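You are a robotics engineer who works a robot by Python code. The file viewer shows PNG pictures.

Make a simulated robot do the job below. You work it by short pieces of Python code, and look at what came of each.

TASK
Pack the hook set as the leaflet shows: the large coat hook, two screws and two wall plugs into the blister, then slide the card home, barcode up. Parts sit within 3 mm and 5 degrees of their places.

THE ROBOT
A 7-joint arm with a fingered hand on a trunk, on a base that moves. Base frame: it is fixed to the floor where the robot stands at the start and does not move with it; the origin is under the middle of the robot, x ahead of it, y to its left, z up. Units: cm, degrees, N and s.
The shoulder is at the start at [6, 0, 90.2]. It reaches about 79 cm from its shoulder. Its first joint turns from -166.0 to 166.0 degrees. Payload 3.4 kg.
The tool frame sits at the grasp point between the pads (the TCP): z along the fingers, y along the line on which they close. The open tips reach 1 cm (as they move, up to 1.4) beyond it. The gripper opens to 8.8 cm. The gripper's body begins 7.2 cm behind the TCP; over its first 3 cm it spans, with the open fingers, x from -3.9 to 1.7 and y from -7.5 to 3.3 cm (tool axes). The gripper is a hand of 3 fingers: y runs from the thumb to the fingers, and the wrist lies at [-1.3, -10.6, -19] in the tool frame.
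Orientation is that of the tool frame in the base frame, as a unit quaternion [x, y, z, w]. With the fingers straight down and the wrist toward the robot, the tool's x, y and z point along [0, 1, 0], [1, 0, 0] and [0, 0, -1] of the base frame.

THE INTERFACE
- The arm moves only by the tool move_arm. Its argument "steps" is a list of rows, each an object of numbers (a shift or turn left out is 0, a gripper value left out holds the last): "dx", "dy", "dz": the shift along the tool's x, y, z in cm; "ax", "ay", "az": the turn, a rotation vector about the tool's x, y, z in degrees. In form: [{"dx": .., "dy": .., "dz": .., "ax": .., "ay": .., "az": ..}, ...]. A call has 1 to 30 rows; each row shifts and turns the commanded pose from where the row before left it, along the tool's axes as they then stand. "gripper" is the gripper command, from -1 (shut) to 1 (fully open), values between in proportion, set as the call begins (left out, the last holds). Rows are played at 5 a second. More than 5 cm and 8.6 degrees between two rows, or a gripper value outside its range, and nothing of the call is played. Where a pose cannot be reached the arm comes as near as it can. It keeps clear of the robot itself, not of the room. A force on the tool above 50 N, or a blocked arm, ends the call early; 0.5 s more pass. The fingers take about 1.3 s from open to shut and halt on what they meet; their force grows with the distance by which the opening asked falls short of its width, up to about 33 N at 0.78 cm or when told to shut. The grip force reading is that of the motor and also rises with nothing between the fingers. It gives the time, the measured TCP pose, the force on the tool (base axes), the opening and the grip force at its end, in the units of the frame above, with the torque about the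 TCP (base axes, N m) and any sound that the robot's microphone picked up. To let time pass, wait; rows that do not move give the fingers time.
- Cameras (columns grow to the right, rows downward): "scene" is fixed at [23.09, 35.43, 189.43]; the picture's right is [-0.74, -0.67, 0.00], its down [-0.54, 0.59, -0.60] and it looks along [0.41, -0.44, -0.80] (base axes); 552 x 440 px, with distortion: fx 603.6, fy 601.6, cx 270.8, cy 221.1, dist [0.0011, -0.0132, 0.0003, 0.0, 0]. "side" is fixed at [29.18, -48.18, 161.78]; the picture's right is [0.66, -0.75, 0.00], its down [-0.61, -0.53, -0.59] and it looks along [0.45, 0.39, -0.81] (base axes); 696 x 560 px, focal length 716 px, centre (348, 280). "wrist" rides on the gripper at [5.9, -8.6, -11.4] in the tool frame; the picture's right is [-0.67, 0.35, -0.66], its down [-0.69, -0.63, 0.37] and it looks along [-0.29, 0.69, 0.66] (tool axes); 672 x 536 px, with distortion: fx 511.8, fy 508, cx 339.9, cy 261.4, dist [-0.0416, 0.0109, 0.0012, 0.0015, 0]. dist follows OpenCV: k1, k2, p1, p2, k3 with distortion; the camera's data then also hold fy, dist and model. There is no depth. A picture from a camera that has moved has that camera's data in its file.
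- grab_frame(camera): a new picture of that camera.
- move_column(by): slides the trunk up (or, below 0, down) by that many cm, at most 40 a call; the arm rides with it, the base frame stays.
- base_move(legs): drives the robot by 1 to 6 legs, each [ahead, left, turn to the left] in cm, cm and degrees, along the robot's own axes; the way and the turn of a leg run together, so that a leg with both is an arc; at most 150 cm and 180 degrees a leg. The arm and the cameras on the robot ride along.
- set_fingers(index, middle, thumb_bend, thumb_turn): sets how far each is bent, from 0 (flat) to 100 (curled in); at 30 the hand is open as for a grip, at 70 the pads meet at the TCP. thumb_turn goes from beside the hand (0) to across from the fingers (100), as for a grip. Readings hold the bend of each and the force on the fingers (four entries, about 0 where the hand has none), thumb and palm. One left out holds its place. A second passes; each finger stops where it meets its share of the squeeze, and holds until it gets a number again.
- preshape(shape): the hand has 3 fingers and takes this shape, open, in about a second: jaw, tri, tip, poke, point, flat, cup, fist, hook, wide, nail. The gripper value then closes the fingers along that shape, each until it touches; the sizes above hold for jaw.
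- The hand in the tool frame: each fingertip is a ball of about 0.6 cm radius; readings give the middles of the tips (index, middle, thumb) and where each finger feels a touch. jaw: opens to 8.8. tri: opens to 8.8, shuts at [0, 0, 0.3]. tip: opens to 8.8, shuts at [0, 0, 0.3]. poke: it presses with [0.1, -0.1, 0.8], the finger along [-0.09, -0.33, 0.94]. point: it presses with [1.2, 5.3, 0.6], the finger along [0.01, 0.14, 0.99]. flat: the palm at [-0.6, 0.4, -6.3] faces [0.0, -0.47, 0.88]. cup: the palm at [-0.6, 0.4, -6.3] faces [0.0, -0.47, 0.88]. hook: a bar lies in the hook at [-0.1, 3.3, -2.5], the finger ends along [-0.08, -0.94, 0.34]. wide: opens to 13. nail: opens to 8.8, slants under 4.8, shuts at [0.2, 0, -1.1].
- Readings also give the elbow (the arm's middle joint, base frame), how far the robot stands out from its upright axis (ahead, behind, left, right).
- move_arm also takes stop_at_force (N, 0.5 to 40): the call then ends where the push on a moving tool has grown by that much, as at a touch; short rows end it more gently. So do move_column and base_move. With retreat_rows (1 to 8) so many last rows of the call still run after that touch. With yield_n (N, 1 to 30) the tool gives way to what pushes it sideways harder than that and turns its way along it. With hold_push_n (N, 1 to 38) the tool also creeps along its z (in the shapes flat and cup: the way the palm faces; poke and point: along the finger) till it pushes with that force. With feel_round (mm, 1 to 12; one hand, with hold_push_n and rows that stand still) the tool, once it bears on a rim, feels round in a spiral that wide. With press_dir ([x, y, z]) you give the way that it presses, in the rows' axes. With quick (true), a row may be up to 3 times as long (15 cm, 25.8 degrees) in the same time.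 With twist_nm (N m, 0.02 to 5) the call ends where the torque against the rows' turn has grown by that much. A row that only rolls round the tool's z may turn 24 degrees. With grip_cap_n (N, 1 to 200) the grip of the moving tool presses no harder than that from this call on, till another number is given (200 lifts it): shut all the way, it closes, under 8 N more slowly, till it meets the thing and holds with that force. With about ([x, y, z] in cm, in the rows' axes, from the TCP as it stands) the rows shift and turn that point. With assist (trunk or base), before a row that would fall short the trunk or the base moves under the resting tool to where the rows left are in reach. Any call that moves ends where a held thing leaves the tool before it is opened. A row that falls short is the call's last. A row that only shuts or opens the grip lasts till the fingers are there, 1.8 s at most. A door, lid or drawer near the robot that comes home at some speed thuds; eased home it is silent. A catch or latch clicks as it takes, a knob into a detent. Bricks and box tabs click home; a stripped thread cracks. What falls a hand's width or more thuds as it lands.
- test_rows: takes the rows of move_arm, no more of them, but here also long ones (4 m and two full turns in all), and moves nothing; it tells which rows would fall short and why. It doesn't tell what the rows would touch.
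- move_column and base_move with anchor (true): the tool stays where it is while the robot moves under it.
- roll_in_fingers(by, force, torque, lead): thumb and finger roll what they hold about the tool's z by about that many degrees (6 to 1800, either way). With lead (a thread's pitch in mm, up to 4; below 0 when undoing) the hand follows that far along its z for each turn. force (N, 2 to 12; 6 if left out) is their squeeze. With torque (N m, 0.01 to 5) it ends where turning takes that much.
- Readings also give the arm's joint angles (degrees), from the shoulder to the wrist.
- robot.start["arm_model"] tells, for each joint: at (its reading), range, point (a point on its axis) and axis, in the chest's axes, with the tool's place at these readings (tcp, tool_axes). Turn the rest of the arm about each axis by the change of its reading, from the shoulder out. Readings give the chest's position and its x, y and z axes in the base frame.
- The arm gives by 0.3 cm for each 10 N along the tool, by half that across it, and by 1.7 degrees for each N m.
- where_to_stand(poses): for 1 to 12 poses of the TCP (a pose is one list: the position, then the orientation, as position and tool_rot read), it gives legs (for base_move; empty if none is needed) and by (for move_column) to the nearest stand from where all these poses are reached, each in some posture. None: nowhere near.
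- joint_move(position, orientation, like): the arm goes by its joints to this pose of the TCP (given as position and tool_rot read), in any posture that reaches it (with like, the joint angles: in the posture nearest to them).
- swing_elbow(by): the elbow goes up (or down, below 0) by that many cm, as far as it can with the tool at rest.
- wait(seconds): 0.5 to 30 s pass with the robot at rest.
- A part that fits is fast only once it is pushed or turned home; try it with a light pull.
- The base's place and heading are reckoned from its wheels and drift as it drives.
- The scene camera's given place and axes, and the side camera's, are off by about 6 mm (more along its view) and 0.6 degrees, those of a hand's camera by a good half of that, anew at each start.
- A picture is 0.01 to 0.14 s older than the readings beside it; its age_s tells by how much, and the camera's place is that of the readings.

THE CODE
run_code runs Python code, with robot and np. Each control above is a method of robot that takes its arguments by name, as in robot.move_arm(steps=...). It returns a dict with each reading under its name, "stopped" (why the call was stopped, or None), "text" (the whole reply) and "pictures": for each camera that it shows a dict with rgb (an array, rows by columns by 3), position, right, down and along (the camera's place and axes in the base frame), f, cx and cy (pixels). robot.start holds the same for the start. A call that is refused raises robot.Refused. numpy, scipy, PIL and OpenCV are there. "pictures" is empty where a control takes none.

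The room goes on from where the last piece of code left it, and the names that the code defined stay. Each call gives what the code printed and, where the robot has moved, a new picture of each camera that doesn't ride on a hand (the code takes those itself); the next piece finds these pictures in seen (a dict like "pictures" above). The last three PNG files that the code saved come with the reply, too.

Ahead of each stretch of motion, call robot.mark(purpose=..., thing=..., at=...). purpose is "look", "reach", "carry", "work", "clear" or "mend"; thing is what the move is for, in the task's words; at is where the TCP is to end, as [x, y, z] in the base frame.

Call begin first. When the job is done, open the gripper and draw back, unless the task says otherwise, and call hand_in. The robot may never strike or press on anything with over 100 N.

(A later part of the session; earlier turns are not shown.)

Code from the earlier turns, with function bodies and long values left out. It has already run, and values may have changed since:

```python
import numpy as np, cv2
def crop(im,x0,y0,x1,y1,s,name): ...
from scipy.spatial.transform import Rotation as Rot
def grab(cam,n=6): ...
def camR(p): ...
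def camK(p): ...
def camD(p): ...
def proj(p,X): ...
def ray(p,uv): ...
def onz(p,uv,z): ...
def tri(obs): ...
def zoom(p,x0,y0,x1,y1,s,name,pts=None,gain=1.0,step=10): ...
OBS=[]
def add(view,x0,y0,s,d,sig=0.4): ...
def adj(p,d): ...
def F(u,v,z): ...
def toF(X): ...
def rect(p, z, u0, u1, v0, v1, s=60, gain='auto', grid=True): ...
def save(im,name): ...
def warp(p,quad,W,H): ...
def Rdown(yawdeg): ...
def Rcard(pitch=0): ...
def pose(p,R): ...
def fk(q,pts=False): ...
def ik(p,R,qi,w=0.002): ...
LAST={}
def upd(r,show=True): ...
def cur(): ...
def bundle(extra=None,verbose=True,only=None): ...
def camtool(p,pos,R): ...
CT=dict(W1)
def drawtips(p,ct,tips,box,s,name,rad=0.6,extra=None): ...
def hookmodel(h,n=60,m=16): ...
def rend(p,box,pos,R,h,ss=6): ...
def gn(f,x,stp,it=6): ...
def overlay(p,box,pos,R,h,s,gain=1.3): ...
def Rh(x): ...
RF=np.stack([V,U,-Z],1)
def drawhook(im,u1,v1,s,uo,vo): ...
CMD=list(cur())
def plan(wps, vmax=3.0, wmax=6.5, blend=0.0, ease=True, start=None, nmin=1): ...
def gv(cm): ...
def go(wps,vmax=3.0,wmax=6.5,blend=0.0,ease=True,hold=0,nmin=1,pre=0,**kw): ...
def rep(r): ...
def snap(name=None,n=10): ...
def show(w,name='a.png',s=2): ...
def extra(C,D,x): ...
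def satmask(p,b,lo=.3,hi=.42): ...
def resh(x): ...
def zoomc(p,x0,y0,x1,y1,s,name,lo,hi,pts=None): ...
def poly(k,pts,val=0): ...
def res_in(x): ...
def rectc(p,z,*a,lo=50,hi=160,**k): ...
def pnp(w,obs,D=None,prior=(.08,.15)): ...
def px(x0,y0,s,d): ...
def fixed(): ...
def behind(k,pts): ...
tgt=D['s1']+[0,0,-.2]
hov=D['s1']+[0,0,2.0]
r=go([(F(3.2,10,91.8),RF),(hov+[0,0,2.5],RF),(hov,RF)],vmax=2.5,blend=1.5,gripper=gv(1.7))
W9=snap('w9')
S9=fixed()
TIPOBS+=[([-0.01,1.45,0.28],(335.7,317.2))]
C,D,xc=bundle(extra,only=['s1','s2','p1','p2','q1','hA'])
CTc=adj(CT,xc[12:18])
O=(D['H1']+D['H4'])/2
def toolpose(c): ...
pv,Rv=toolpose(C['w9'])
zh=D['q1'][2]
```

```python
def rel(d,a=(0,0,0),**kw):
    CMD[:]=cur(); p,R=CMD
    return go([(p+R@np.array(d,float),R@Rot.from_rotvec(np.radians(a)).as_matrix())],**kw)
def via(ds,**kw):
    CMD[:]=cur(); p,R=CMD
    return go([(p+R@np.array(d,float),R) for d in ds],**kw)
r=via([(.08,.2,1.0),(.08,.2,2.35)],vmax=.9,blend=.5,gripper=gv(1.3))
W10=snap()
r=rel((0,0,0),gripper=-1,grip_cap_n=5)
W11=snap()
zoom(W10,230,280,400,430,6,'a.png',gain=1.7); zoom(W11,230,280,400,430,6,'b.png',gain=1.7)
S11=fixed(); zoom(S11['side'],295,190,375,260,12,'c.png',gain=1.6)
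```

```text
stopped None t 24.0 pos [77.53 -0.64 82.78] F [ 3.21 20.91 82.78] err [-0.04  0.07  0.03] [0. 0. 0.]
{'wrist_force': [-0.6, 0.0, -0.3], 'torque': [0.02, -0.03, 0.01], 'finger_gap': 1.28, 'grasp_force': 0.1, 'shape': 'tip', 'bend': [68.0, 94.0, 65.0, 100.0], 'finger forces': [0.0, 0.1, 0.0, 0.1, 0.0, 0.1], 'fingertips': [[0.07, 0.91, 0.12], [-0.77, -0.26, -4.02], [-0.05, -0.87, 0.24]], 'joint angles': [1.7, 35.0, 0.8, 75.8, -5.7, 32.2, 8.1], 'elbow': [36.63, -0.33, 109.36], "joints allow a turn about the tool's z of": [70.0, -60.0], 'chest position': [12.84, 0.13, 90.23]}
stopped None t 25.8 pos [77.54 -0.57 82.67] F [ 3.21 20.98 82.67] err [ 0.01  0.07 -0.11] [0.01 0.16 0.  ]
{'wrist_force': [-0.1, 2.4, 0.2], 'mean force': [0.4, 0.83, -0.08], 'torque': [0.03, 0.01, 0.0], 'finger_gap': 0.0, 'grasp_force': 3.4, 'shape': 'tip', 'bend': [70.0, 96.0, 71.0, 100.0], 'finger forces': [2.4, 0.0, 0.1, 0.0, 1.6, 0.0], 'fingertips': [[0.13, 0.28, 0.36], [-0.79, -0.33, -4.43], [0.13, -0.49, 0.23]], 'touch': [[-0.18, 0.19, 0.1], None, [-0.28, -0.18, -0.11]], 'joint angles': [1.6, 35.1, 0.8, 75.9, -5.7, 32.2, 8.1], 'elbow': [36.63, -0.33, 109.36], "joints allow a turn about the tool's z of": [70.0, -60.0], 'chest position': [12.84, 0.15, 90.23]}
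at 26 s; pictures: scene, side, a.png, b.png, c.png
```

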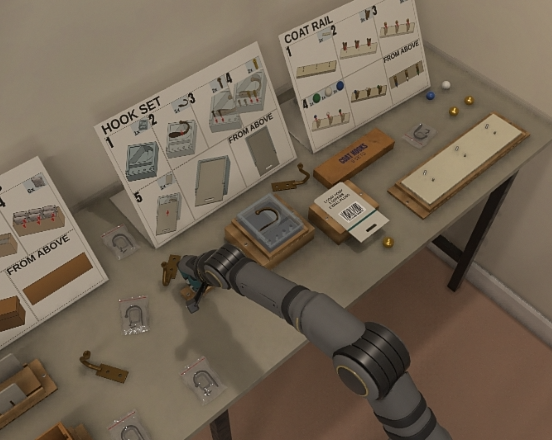

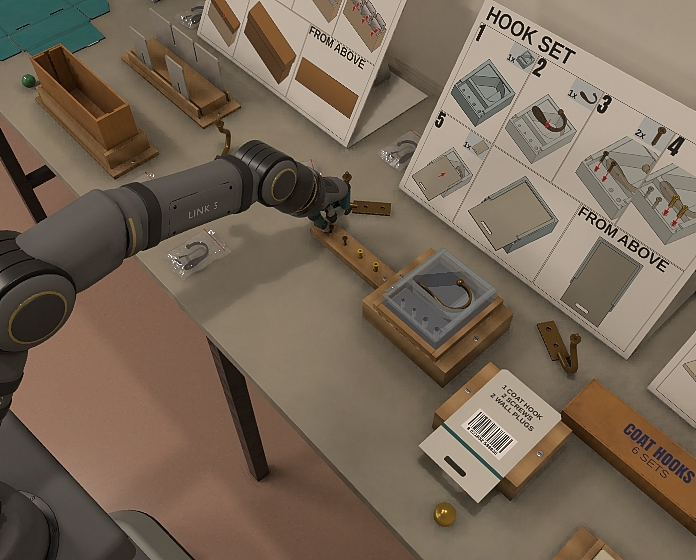

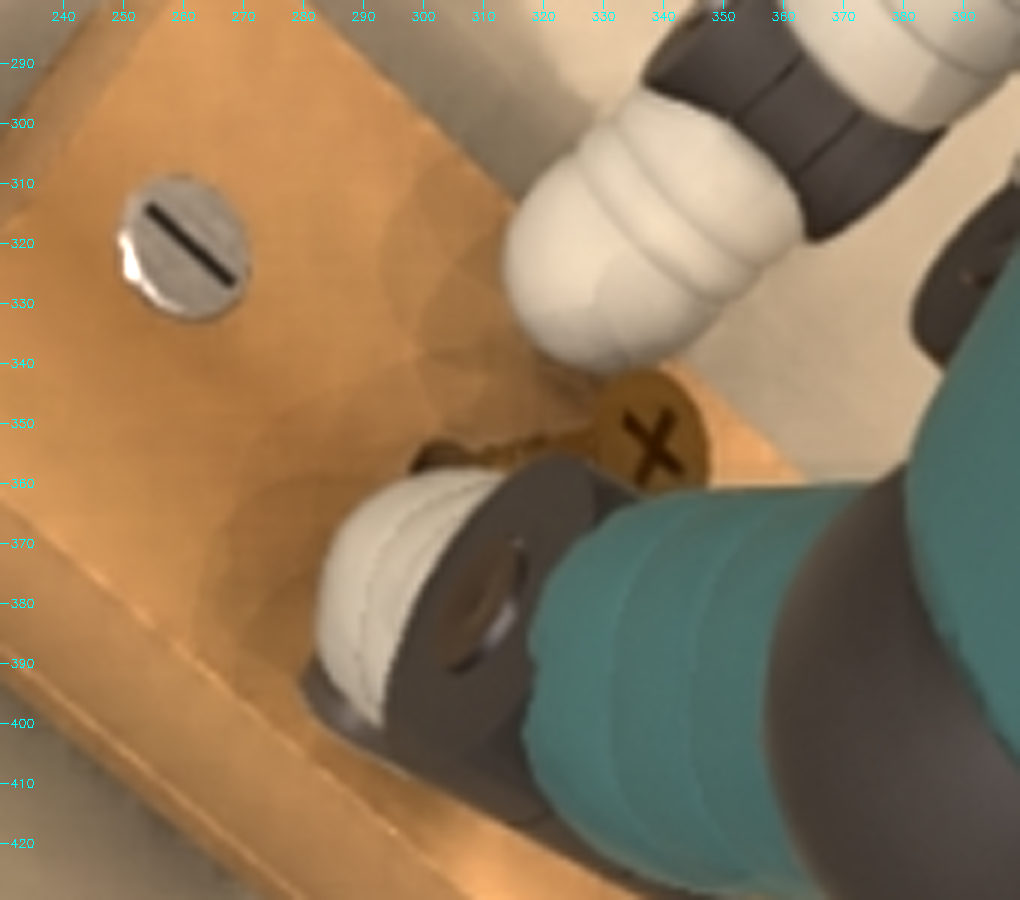

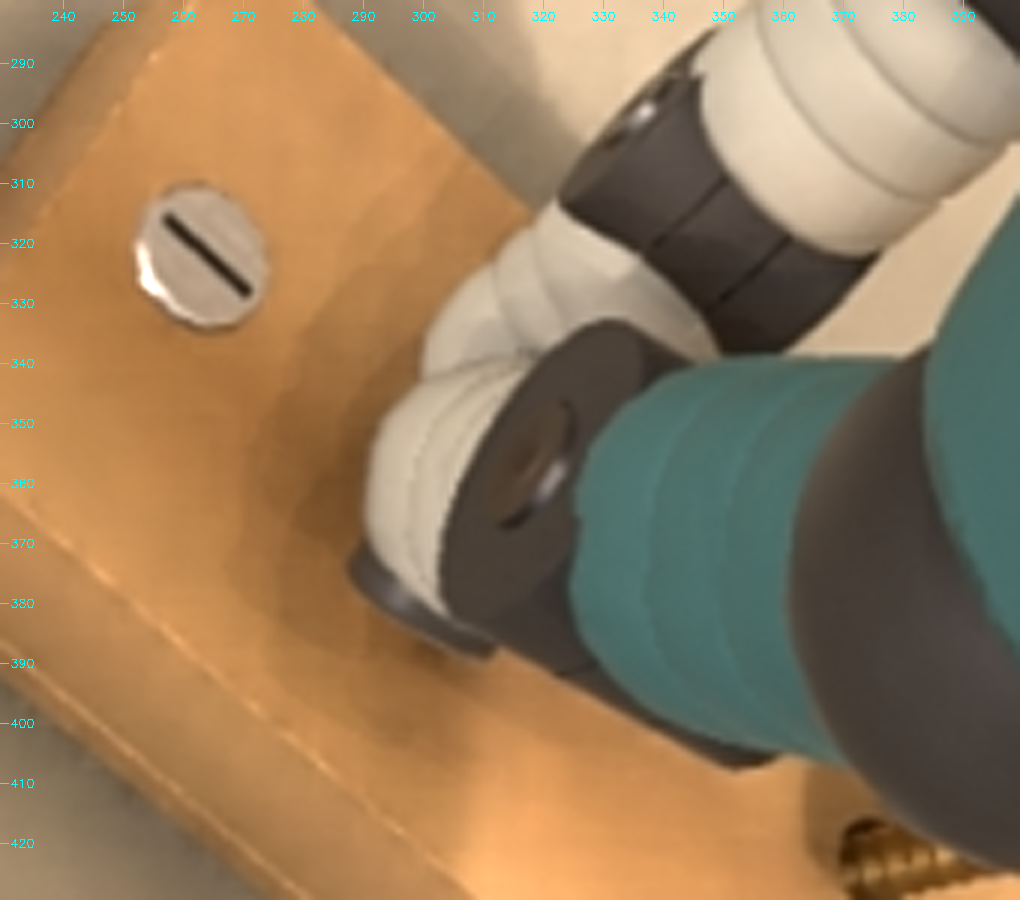

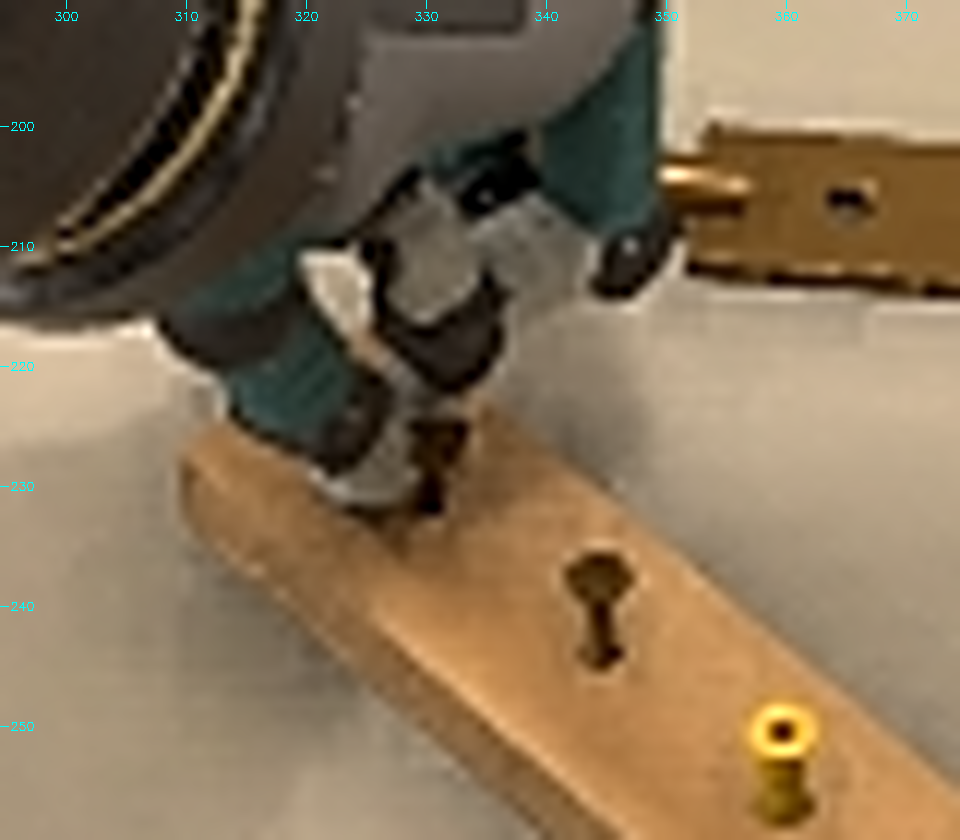

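```python
zoom(W10,170,240,520,536,4,'a.png',gain=1.5)
zoom(W11,170,240,520,536,4,'b.png',gain=1.5)
drawtips(W10,CTc,[W10['tips'][0],W10['tips'][2]],(260,290,380,420),7,'c.png')
```

```text
at 26 s; pictures: a.png, b.png, c.png
```

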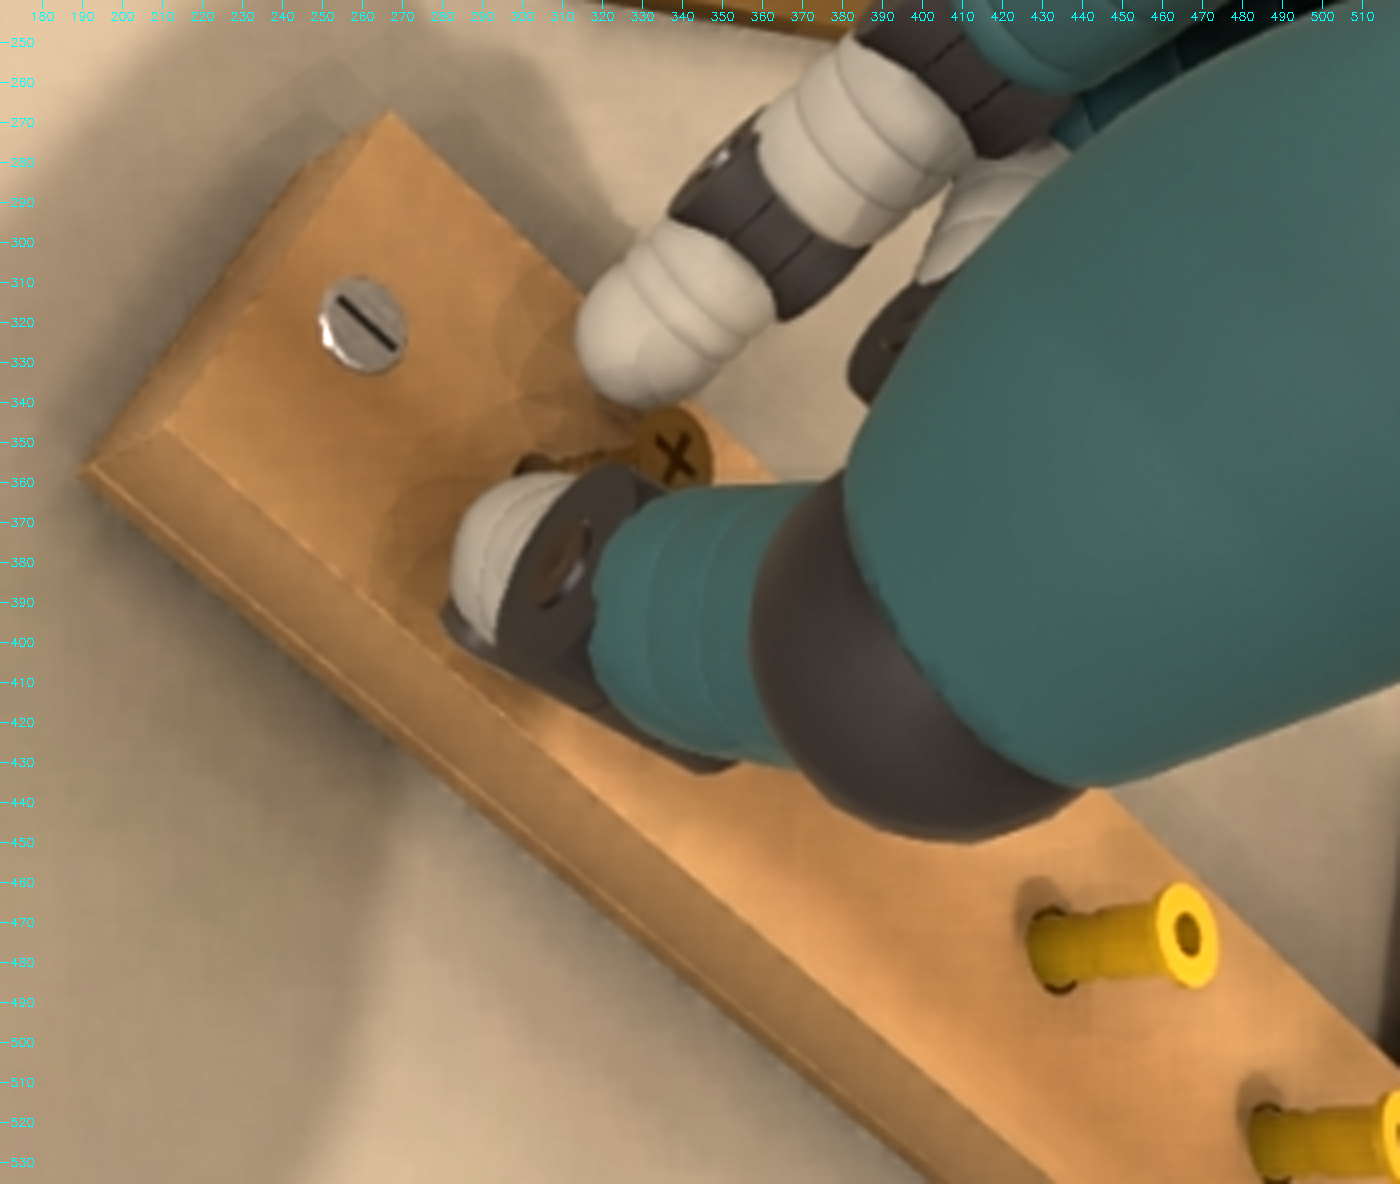

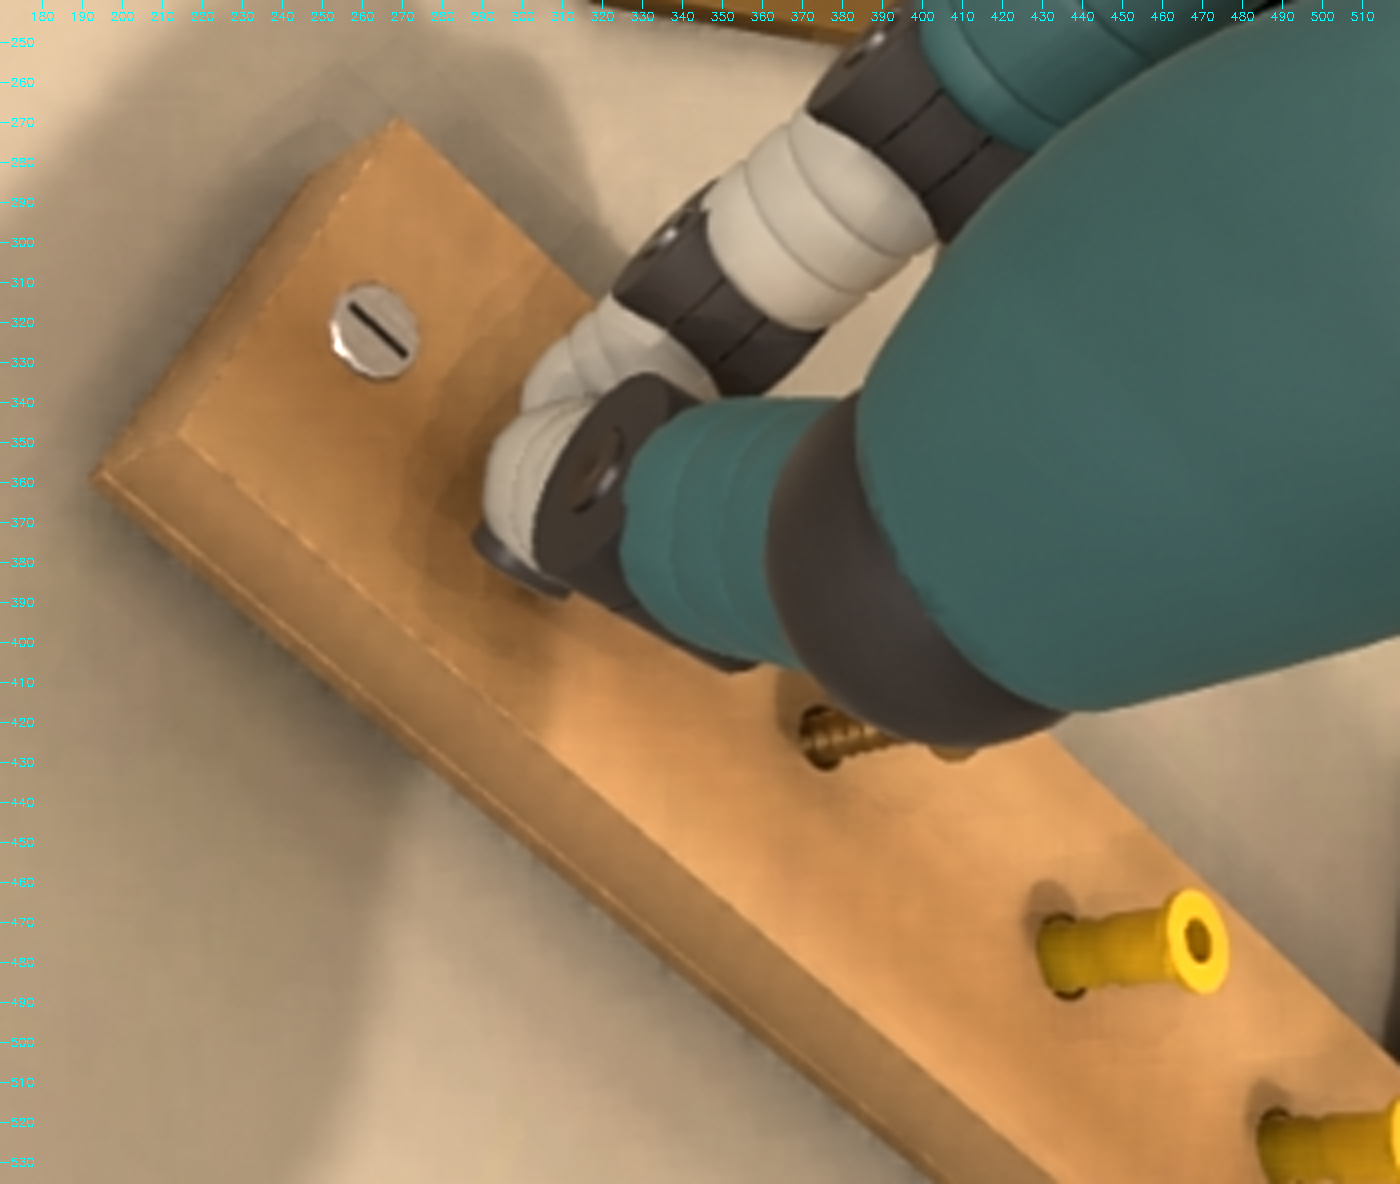

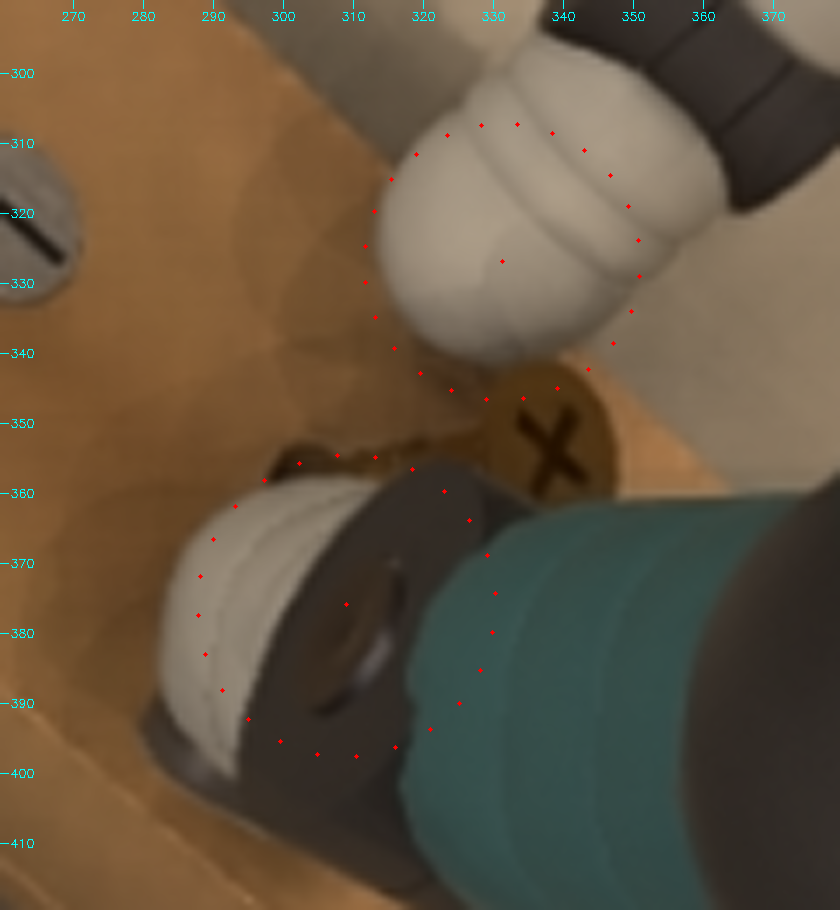

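```python
def loc(w,obs,names=()):
    c=pnp(w,obs); pv,Rv=toolpose(c); c['tool']=(pv,Rv)
    print('vision tool',toF(pv).round(2),np.degrees(Rot.from_matrix(RF.T@Rv).as_rotvec()).round(2),'read',toF(w['tcp'][0]).round(2))
    for k in names: print('  ',k,(Rv.T@(D[k]-pv)).round(2))
    return c
c10=loc(W10,px(170,240,4,dict(hA=(367,324),s1=(676,456),hnl=(165,424),hfl=(391,111),p1=(1188,935))),['s1','q1'])
c11=loc(W11,px(170,240,4,dict(hA=(378,330),hnl=(177,431),hfl=(401,117),p1=(1198,941))),['s1','q1'])
```

```text
pnp [-0.09  0.1  -0.05  0.12  0.02  0.03] [-0.1 -0.  -4.5 -3.9  0.5  0.6  0.1 -0.1  0.1  0.3]
vision tool [ 3.05 20.87 82.69] [-0.   -0.02 -0.39] read [ 3.21 20.91 82.78]
   s1 [-0.15  0.05 -0.25]
   q1 [-0.13  0.01  1.1 ]
pnp [ 0.1   0.01  0.01 -0.04 -0.02  0.07] [-0.3 -0.1  0.4  0.4 -0.  -0.2  0.  -0. ]
vision tool [ 3.05 20.95 82.66] [-0.08  0.01 -0.41] read [ 3.21 20.98 82.67]
   s1 [-0.23  0.05 -0.28]
   q1 [-0.21  0.01  1.07]
at 26 s; pictures: none, as the robot has not moved
```

```python
robot.mark(purpose='mend',thing='first screw',at=[float(a) for a in F(3.2,20.7,82.7)])
r=rel((-.28,.03,-.05),gripper=gv(1.5),pre=2,nmin=2,hold=2)
W12=snap()
zoom(W12,170,240,520,536,4,'a.png',gain=1.5)
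drawtips(W12,CTc,[W12['tips'][0],W12['tips'][2]],(260,290,380,420),7,'c.png')
```

```text
stopped None t 28.3 pos [77.55 -0.9  82.68] F [ 3.25 20.66 82.68] err [ 0.01 -0.05 -0.04] [0. 0. 0.]
{'wrist_force': [-1.1, 0.2, 0.7], 'mean force': [0.26, 0.57, -0.13], 'torque': [-0.02, 0.01, 0.01], 'finger_gap': 1.66, 'grasp_force': 0.1, 'shape': 'tip', 'bend': [62.0, 93.0, 62.0, 100.0], 'finger forces': [0.0, 0.0, 0.1, 0.0, 0.1, 0.1], 'fingertips': [[0.06, 1.36, 0.32], [-0.65, -0.25, -4.03], [0.04, -1.47, 0.18]], 'joint angles': [2.2, 35.2, 1.1, 75.5, -5.4, 32.4, 7.5], 'elbow': [36.38, -0.53, 109.39], "joints allow a turn about the tool's z of": [70.0, -60.0], 'chest position': [12.84, 0.13, 90.23]}
at 28 s; pictures: scene, side, a.png, c.png
```

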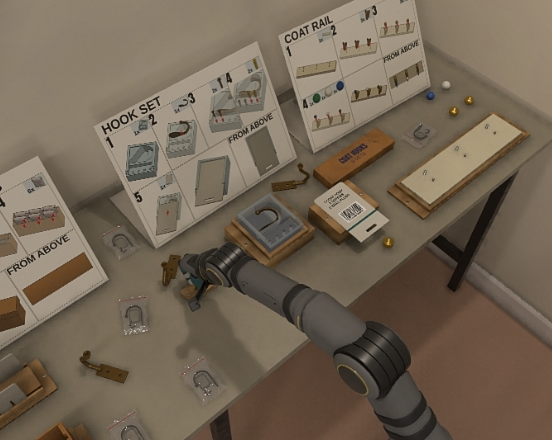

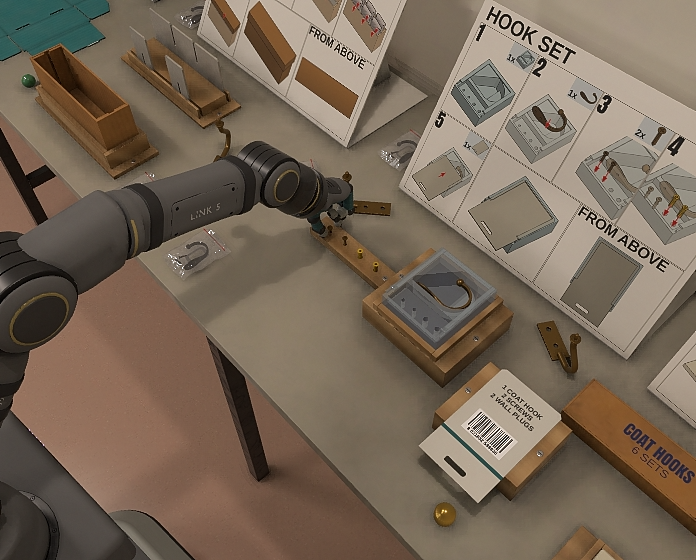

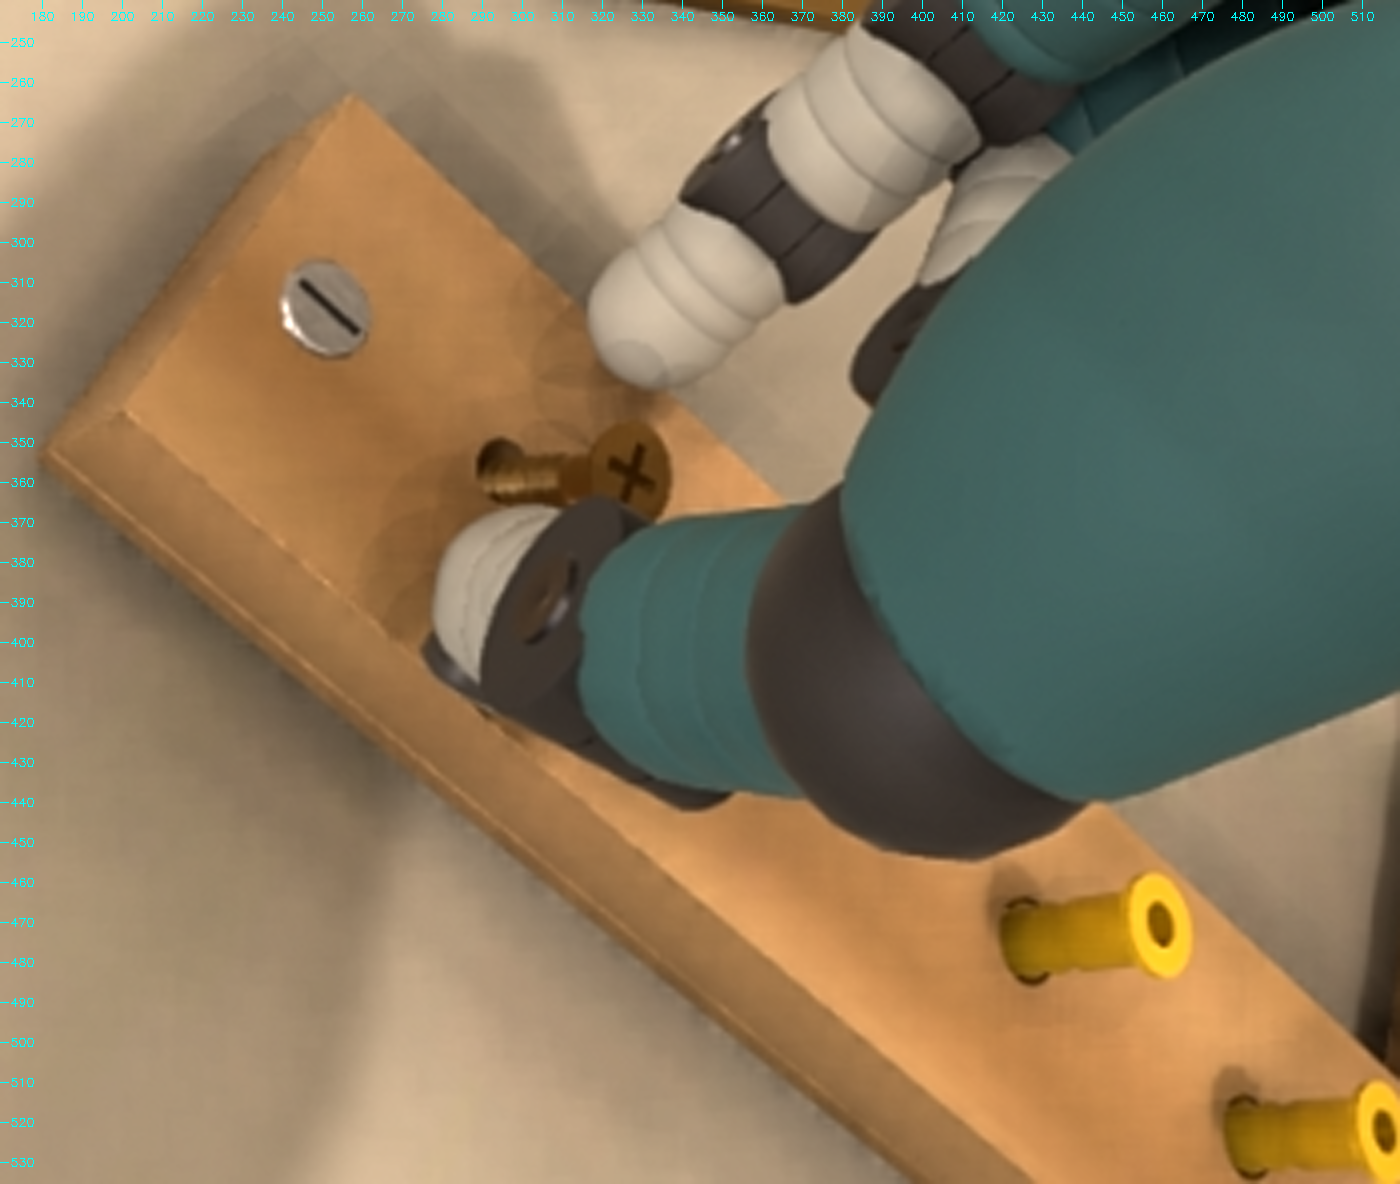

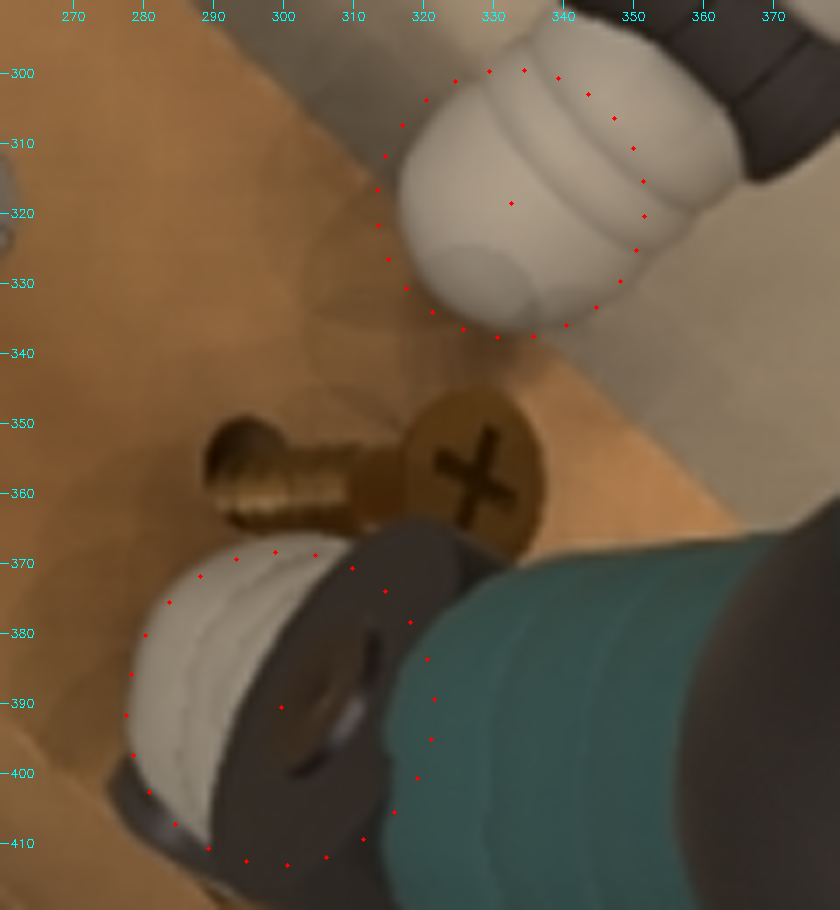

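```python
c12=loc(W12,px(170,240,4,dict(hA=(329,306),hnl=(123,411),hfl=(352,92),p1=(1161,924),p2=(1385,1131))),['s1','q1'])
pv,Rv=c12['tool']
hd=onz(c12,px(260,290,7,dict(a=(475,478)))['a'],D['s1'][2]-.01); print('head',toF(hd).round(2),(Rv.T@(hd-pv)).round(2))
print('hole',toF(onz(c12,px(260,290,7,dict(a=(250,474)))['a'],D['q1'][2])).round(2))
# index tip centre on z=0.3 plane in tool frame
def ontz(uv,z): return onz(CTc,uv,z)
for uv in [(335.7,317.2),(331.7,323.3),(334.7,318.3)]: print(ontz(uv,.3).round(2))
for uv in [(299.8,393),(306.5,381.5),(301.8,389.8)]: print(ontz(uv,.2).round(2))
```

```text
pnp [ 0.05 -0.02  0.03  0.03 -0.12  0.04] [-0.4  0.3 -0.1 -0.5  0.6  0.3  0.  -0.1  0.1 -0. ]
vision tool [ 3.14 20.55 82.72] [-0.08  0.07 -0.28] read [ 3.25 20.66 82.68]
   s1 [ 0.16 -0.04 -0.21]
   q1 [ 0.18 -0.08  1.13]
head [ 2.84 20.46 82.92] [-0.09 -0.3  -0.2 ]
hole [ 3.05 20.75 81.59]
[-0.01  1.48  0.3 ]
[0.02 1.18 0.3 ]
[0.01 1.41 0.3 ]
[-0.01 -1.51  0.2 ]
[-0.04 -1.09  0.2 ]
[-0.02 -1.4   0.2 ]
at 28 s; pictures: none, as the robot has not moved
```

```python
robot.mark(purpose='reach',thing='first screw',at=[float(a) for a in cur()[0]])
r=rel((0,-.08,0),gripper=-1,grip_cap_n=4)
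W13=snap()
zoom(W13,230,280,400,430,6,'a.png',gain=1.7)
S13=fixed(); zoom(S13['side'],295,190,375,260,12,'c.png',gain=1.6)
```

```text
stopped None t 29.7 pos [77.4  -0.8  82.81] F [ 3.1  20.74 82.81] err [-0.07  0.09  0.13] [-0.01 -0.16 -0.  ]
{'wrist_force': [0.3, 1.6, 0.2], 'torque': [0.01, 0.02, 0.02], 'finger_gap': 0.01, 'grasp_force': 2.9, 'shape': 'tip', 'bend': [67.0, 96.0, 69.0, 100.0], 'finger forces': [4.2, 0.0, 0.0, 0.1, 3.4, 0.1], 'fingertips': [[0.08, 0.61, 0.39], [-0.7, -0.31, -4.31], [-0.04, -0.71, 0.26]], 'touch': [[-0.1, 0.34, 0.19], None, [-0.12, -0.41, -0.12]], 'joint angles': [2.1, 34.8, 1.0, 76.0, -5.5, 32.3, 7.6], 'elbow': [36.67, -0.38, 109.54], "joints allow a turn about the tool's z of": [70.0, -60.0], 'chest position': [12.84, 0.14, 90.23]}
at 30 s; pictures: scene, side, a.png, c.png
```

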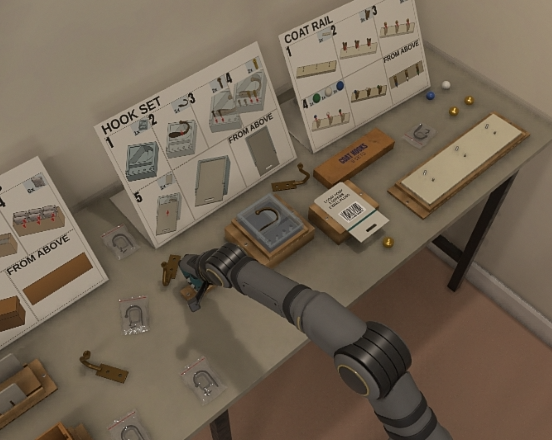

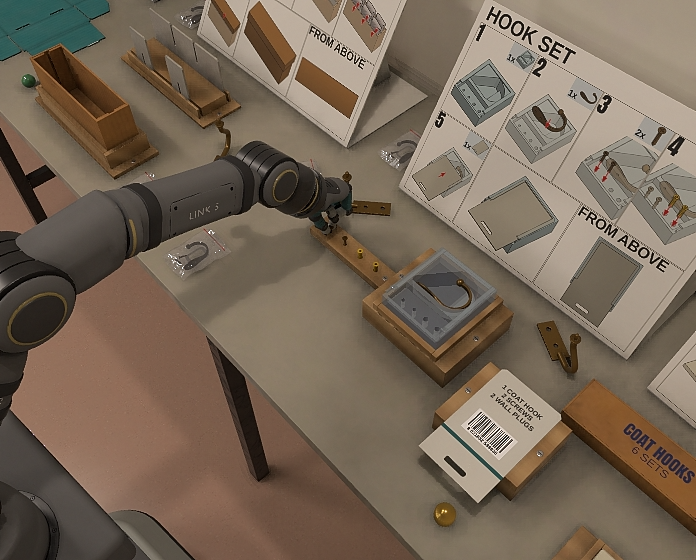

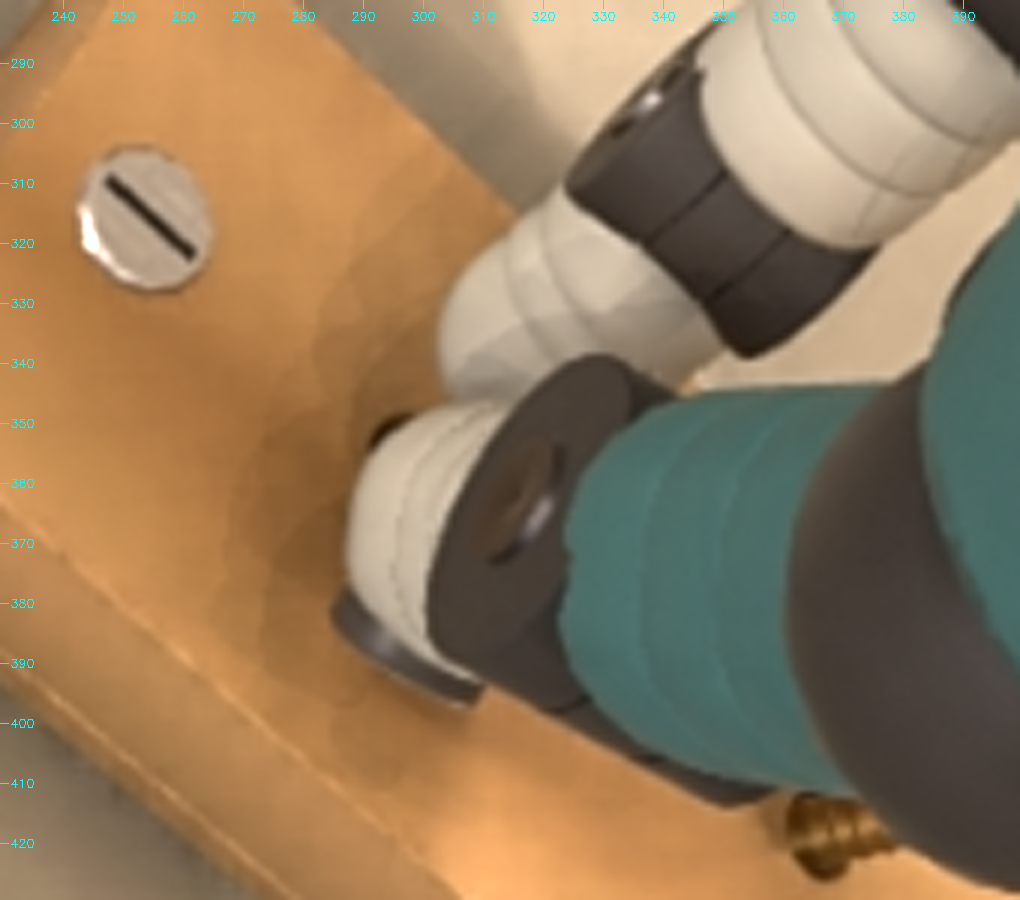

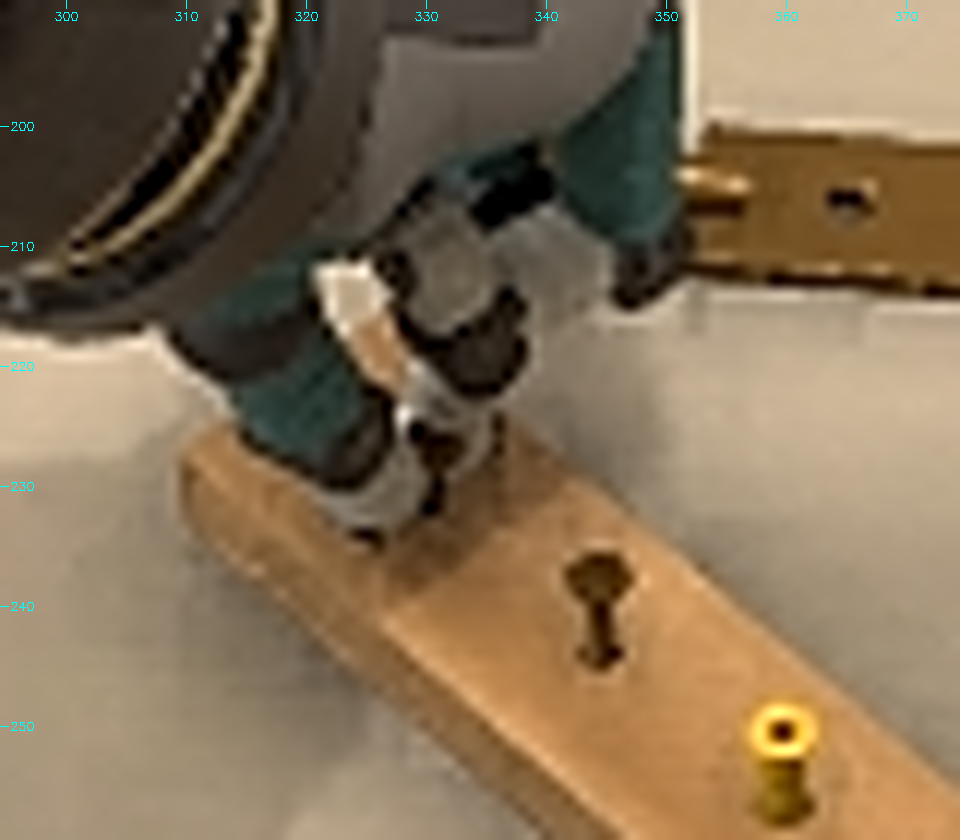

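```python
robot.mark(purpose='mend',thing='first screw',at=[float(a) for a in cur()[0]+[0,-.2,.25]])
r=rel((-.2,-.03,-.24),gripper=gv(1.3),pre=2,nmin=2,hold=2)
W14=snap()
zoom(W14,170,240,520,536,4,'a.png',gain=1.5)
drawtips(W14,CTc,[W14['tips'][0],W14['tips'][2]],(260,290,380,420),7,'c.png')
```

```text
stopped None t 31.9 pos [77.42 -1.07 82.94] F [ 3.14 20.48 82.94] err [ 0.07 -0.07 -0.11] [0.01 0.16 0.  ]
{'wrist_force': [-0.8, 0.2, -0.2], 'mean force': [0.01, 0.23, -0.31], 'torque': [0.0, 0.0, -0.01], 'finger_gap': 1.06, 'grasp_force': 0.0, 'shape': 'tip', 'bend': [63.0, 93.0, 65.0, 100.0], 'finger forces': [0.1, 0.0, 0.0, 0.0, 0.0, 0.0], 'fingertips': [[-0.01, 1.19, 0.37], [-0.68, -0.31, -3.98], [0.07, -1.29, 0.37]], 'joint angles': [2.4, 34.7, 1.2, 75.8, -5.3, 32.6, 7.2], 'elbow': [36.24, -0.68, 109.75], "joints allow a turn about the tool's z of": [70.0, -60.0], 'chest position': [12.84, 0.13, 90.23]}
at 32 s; pictures: scene, side, a.png, c.png
```

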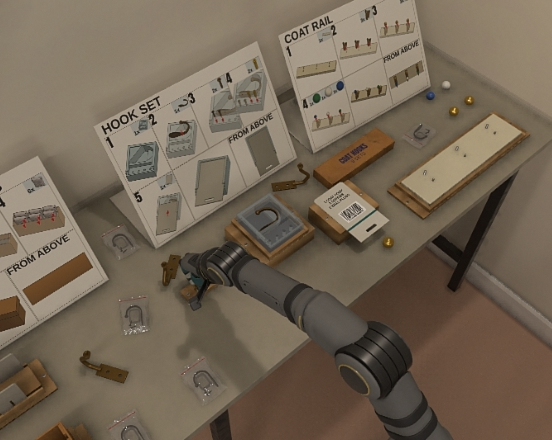

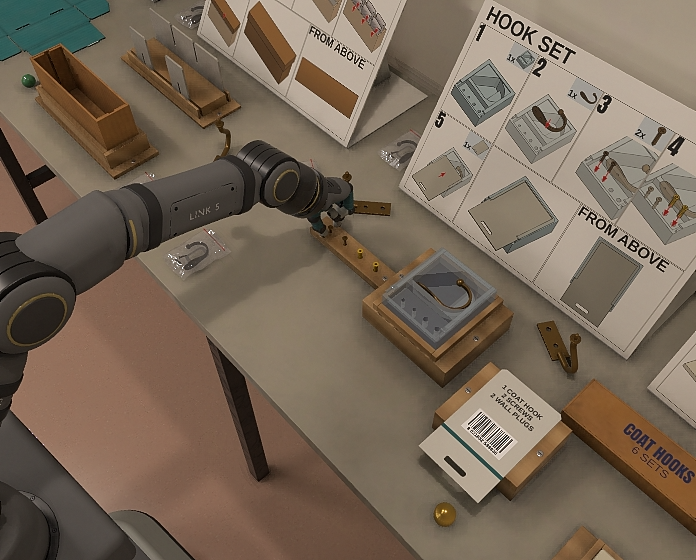

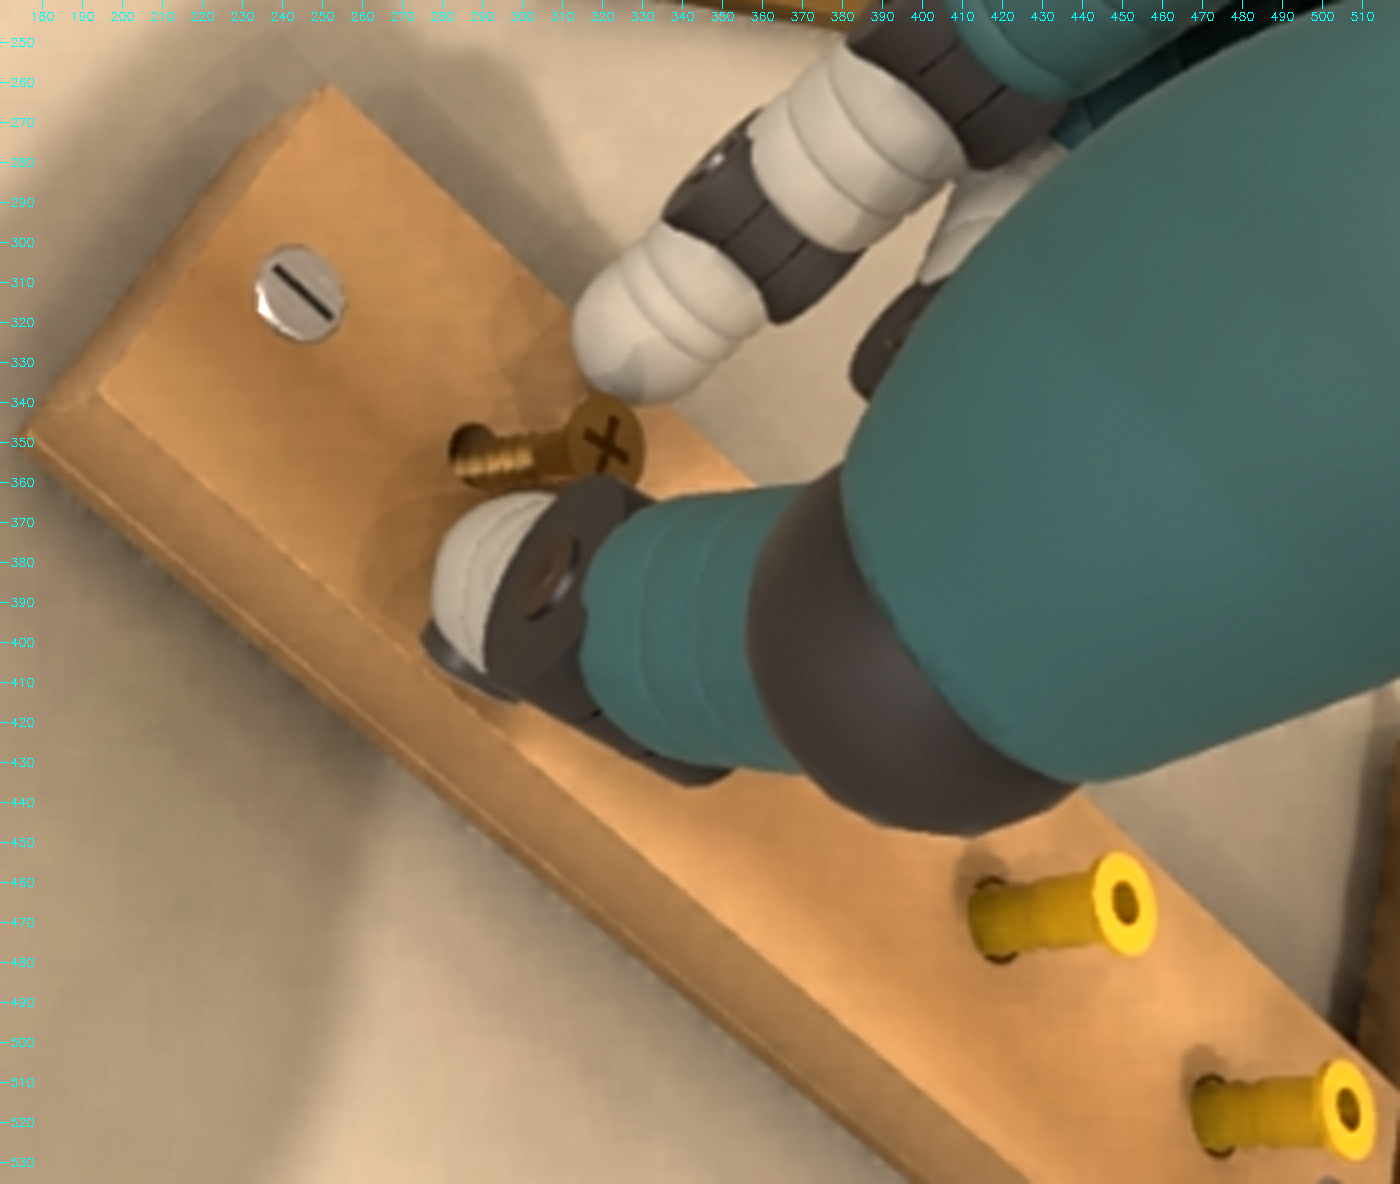

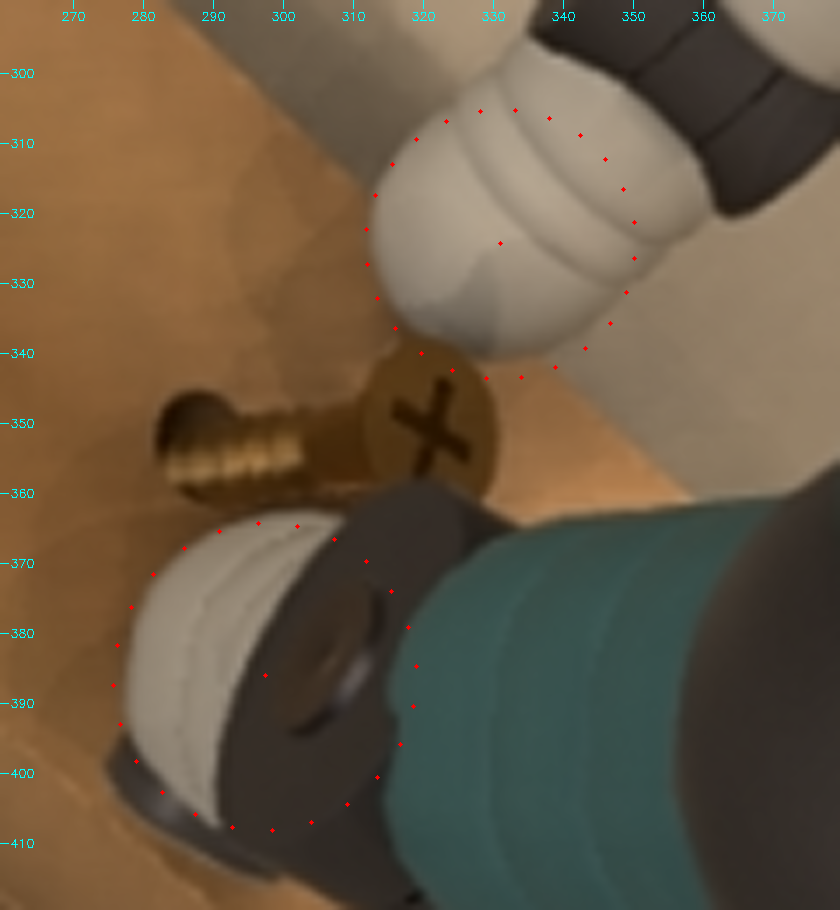

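```python
c14=loc(W14,px(170,240,4,dict(hA=(303,292),hnl=(98,391),hfl=(329,83),p1=(1125,903),p2=(1348,1109))),['s1','q1'])
pv,Rv=c14['tool']
hd=onz(c14,px(260,290,7,dict(a=(432,428)))['a'],D['s1'][2]-.01); print('head',toF(hd).round(2),(Rv.T@(hd-pv)).round(2))
print(ontz((330.8,322.8),.3).round(2),ontz((301,386),.25).round(2))
```

```text
pnp [-0.03  0.04  0.05  0.01  0.02  0.02] [-0.3  0.1  0.  -0.   0.3  0.  -0.1 -0.1  0.  -0. ]
vision tool [ 3.   20.41 83.02] [-0.    0.12 -0.38] read [ 3.14 20.48 82.94]
   s1 [0.3  0.11 0.09]
   q1 [0.32 0.07 1.43]
head [ 2.97 20.44 82.92] [ 0.03 -0.03  0.1 ]
[0.06 1.17 0.3 ] [ 0.03 -1.29  0.25]
at 32 s; pictures: none, as the robot has not moved
```

```python
robot.mark(purpose='reach',thing='first screw',at=[float(a) for a in cur()[0]])
r=rel((0,0,0),gripper=-1,grip_cap_n=4)
W15=snap()
zoom(W15,230,280,400,430,6,'a.png',gain=1.7)
S15=fixed(); zoom(S15['side'],295,190,375,260,12,'c.png',gain=1.6)
```

```text
stopped None t 33.0 pos [77.47 -1.08 82.89] F [ 3.19 20.47 82.89] err [ 0.05 -0.01 -0.05] [0. 0. 0.]
{'wrist_force': [1.6, 0.2, -0.2], 'mean force': [0.53, 0.16, -0.1], 'torque': [-0.02, 0.0, 0.0], 'finger_gap': 0.01, 'grasp_force': 3.7, 'shape': 'tip', 'bend': [66.0, 96.0, 67.0, 100.0], 'finger forces': [6.3, 0.1, 0.1, 0.0, 4.9, 0.1], 'fingertips': [[0.23, 0.44, 0.36], [-0.73, -0.27, -4.28], [-0.03, -0.9, 0.28]], 'touch': [[0.12, 0.2, 0.03], None, [0.03, -0.6, 0.21]], 'joint angles': [2.4, 34.8, 1.2, 75.8, -5.3, 32.6, 7.2], 'elbow': [36.59, -0.63, 109.6], "joints allow a turn about the tool's z of": [70.0, -60.0], 'chest position': [12.79, 0.03, 90.27]}
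at 33 s; pictures: scene, side, a.png, c.png
```

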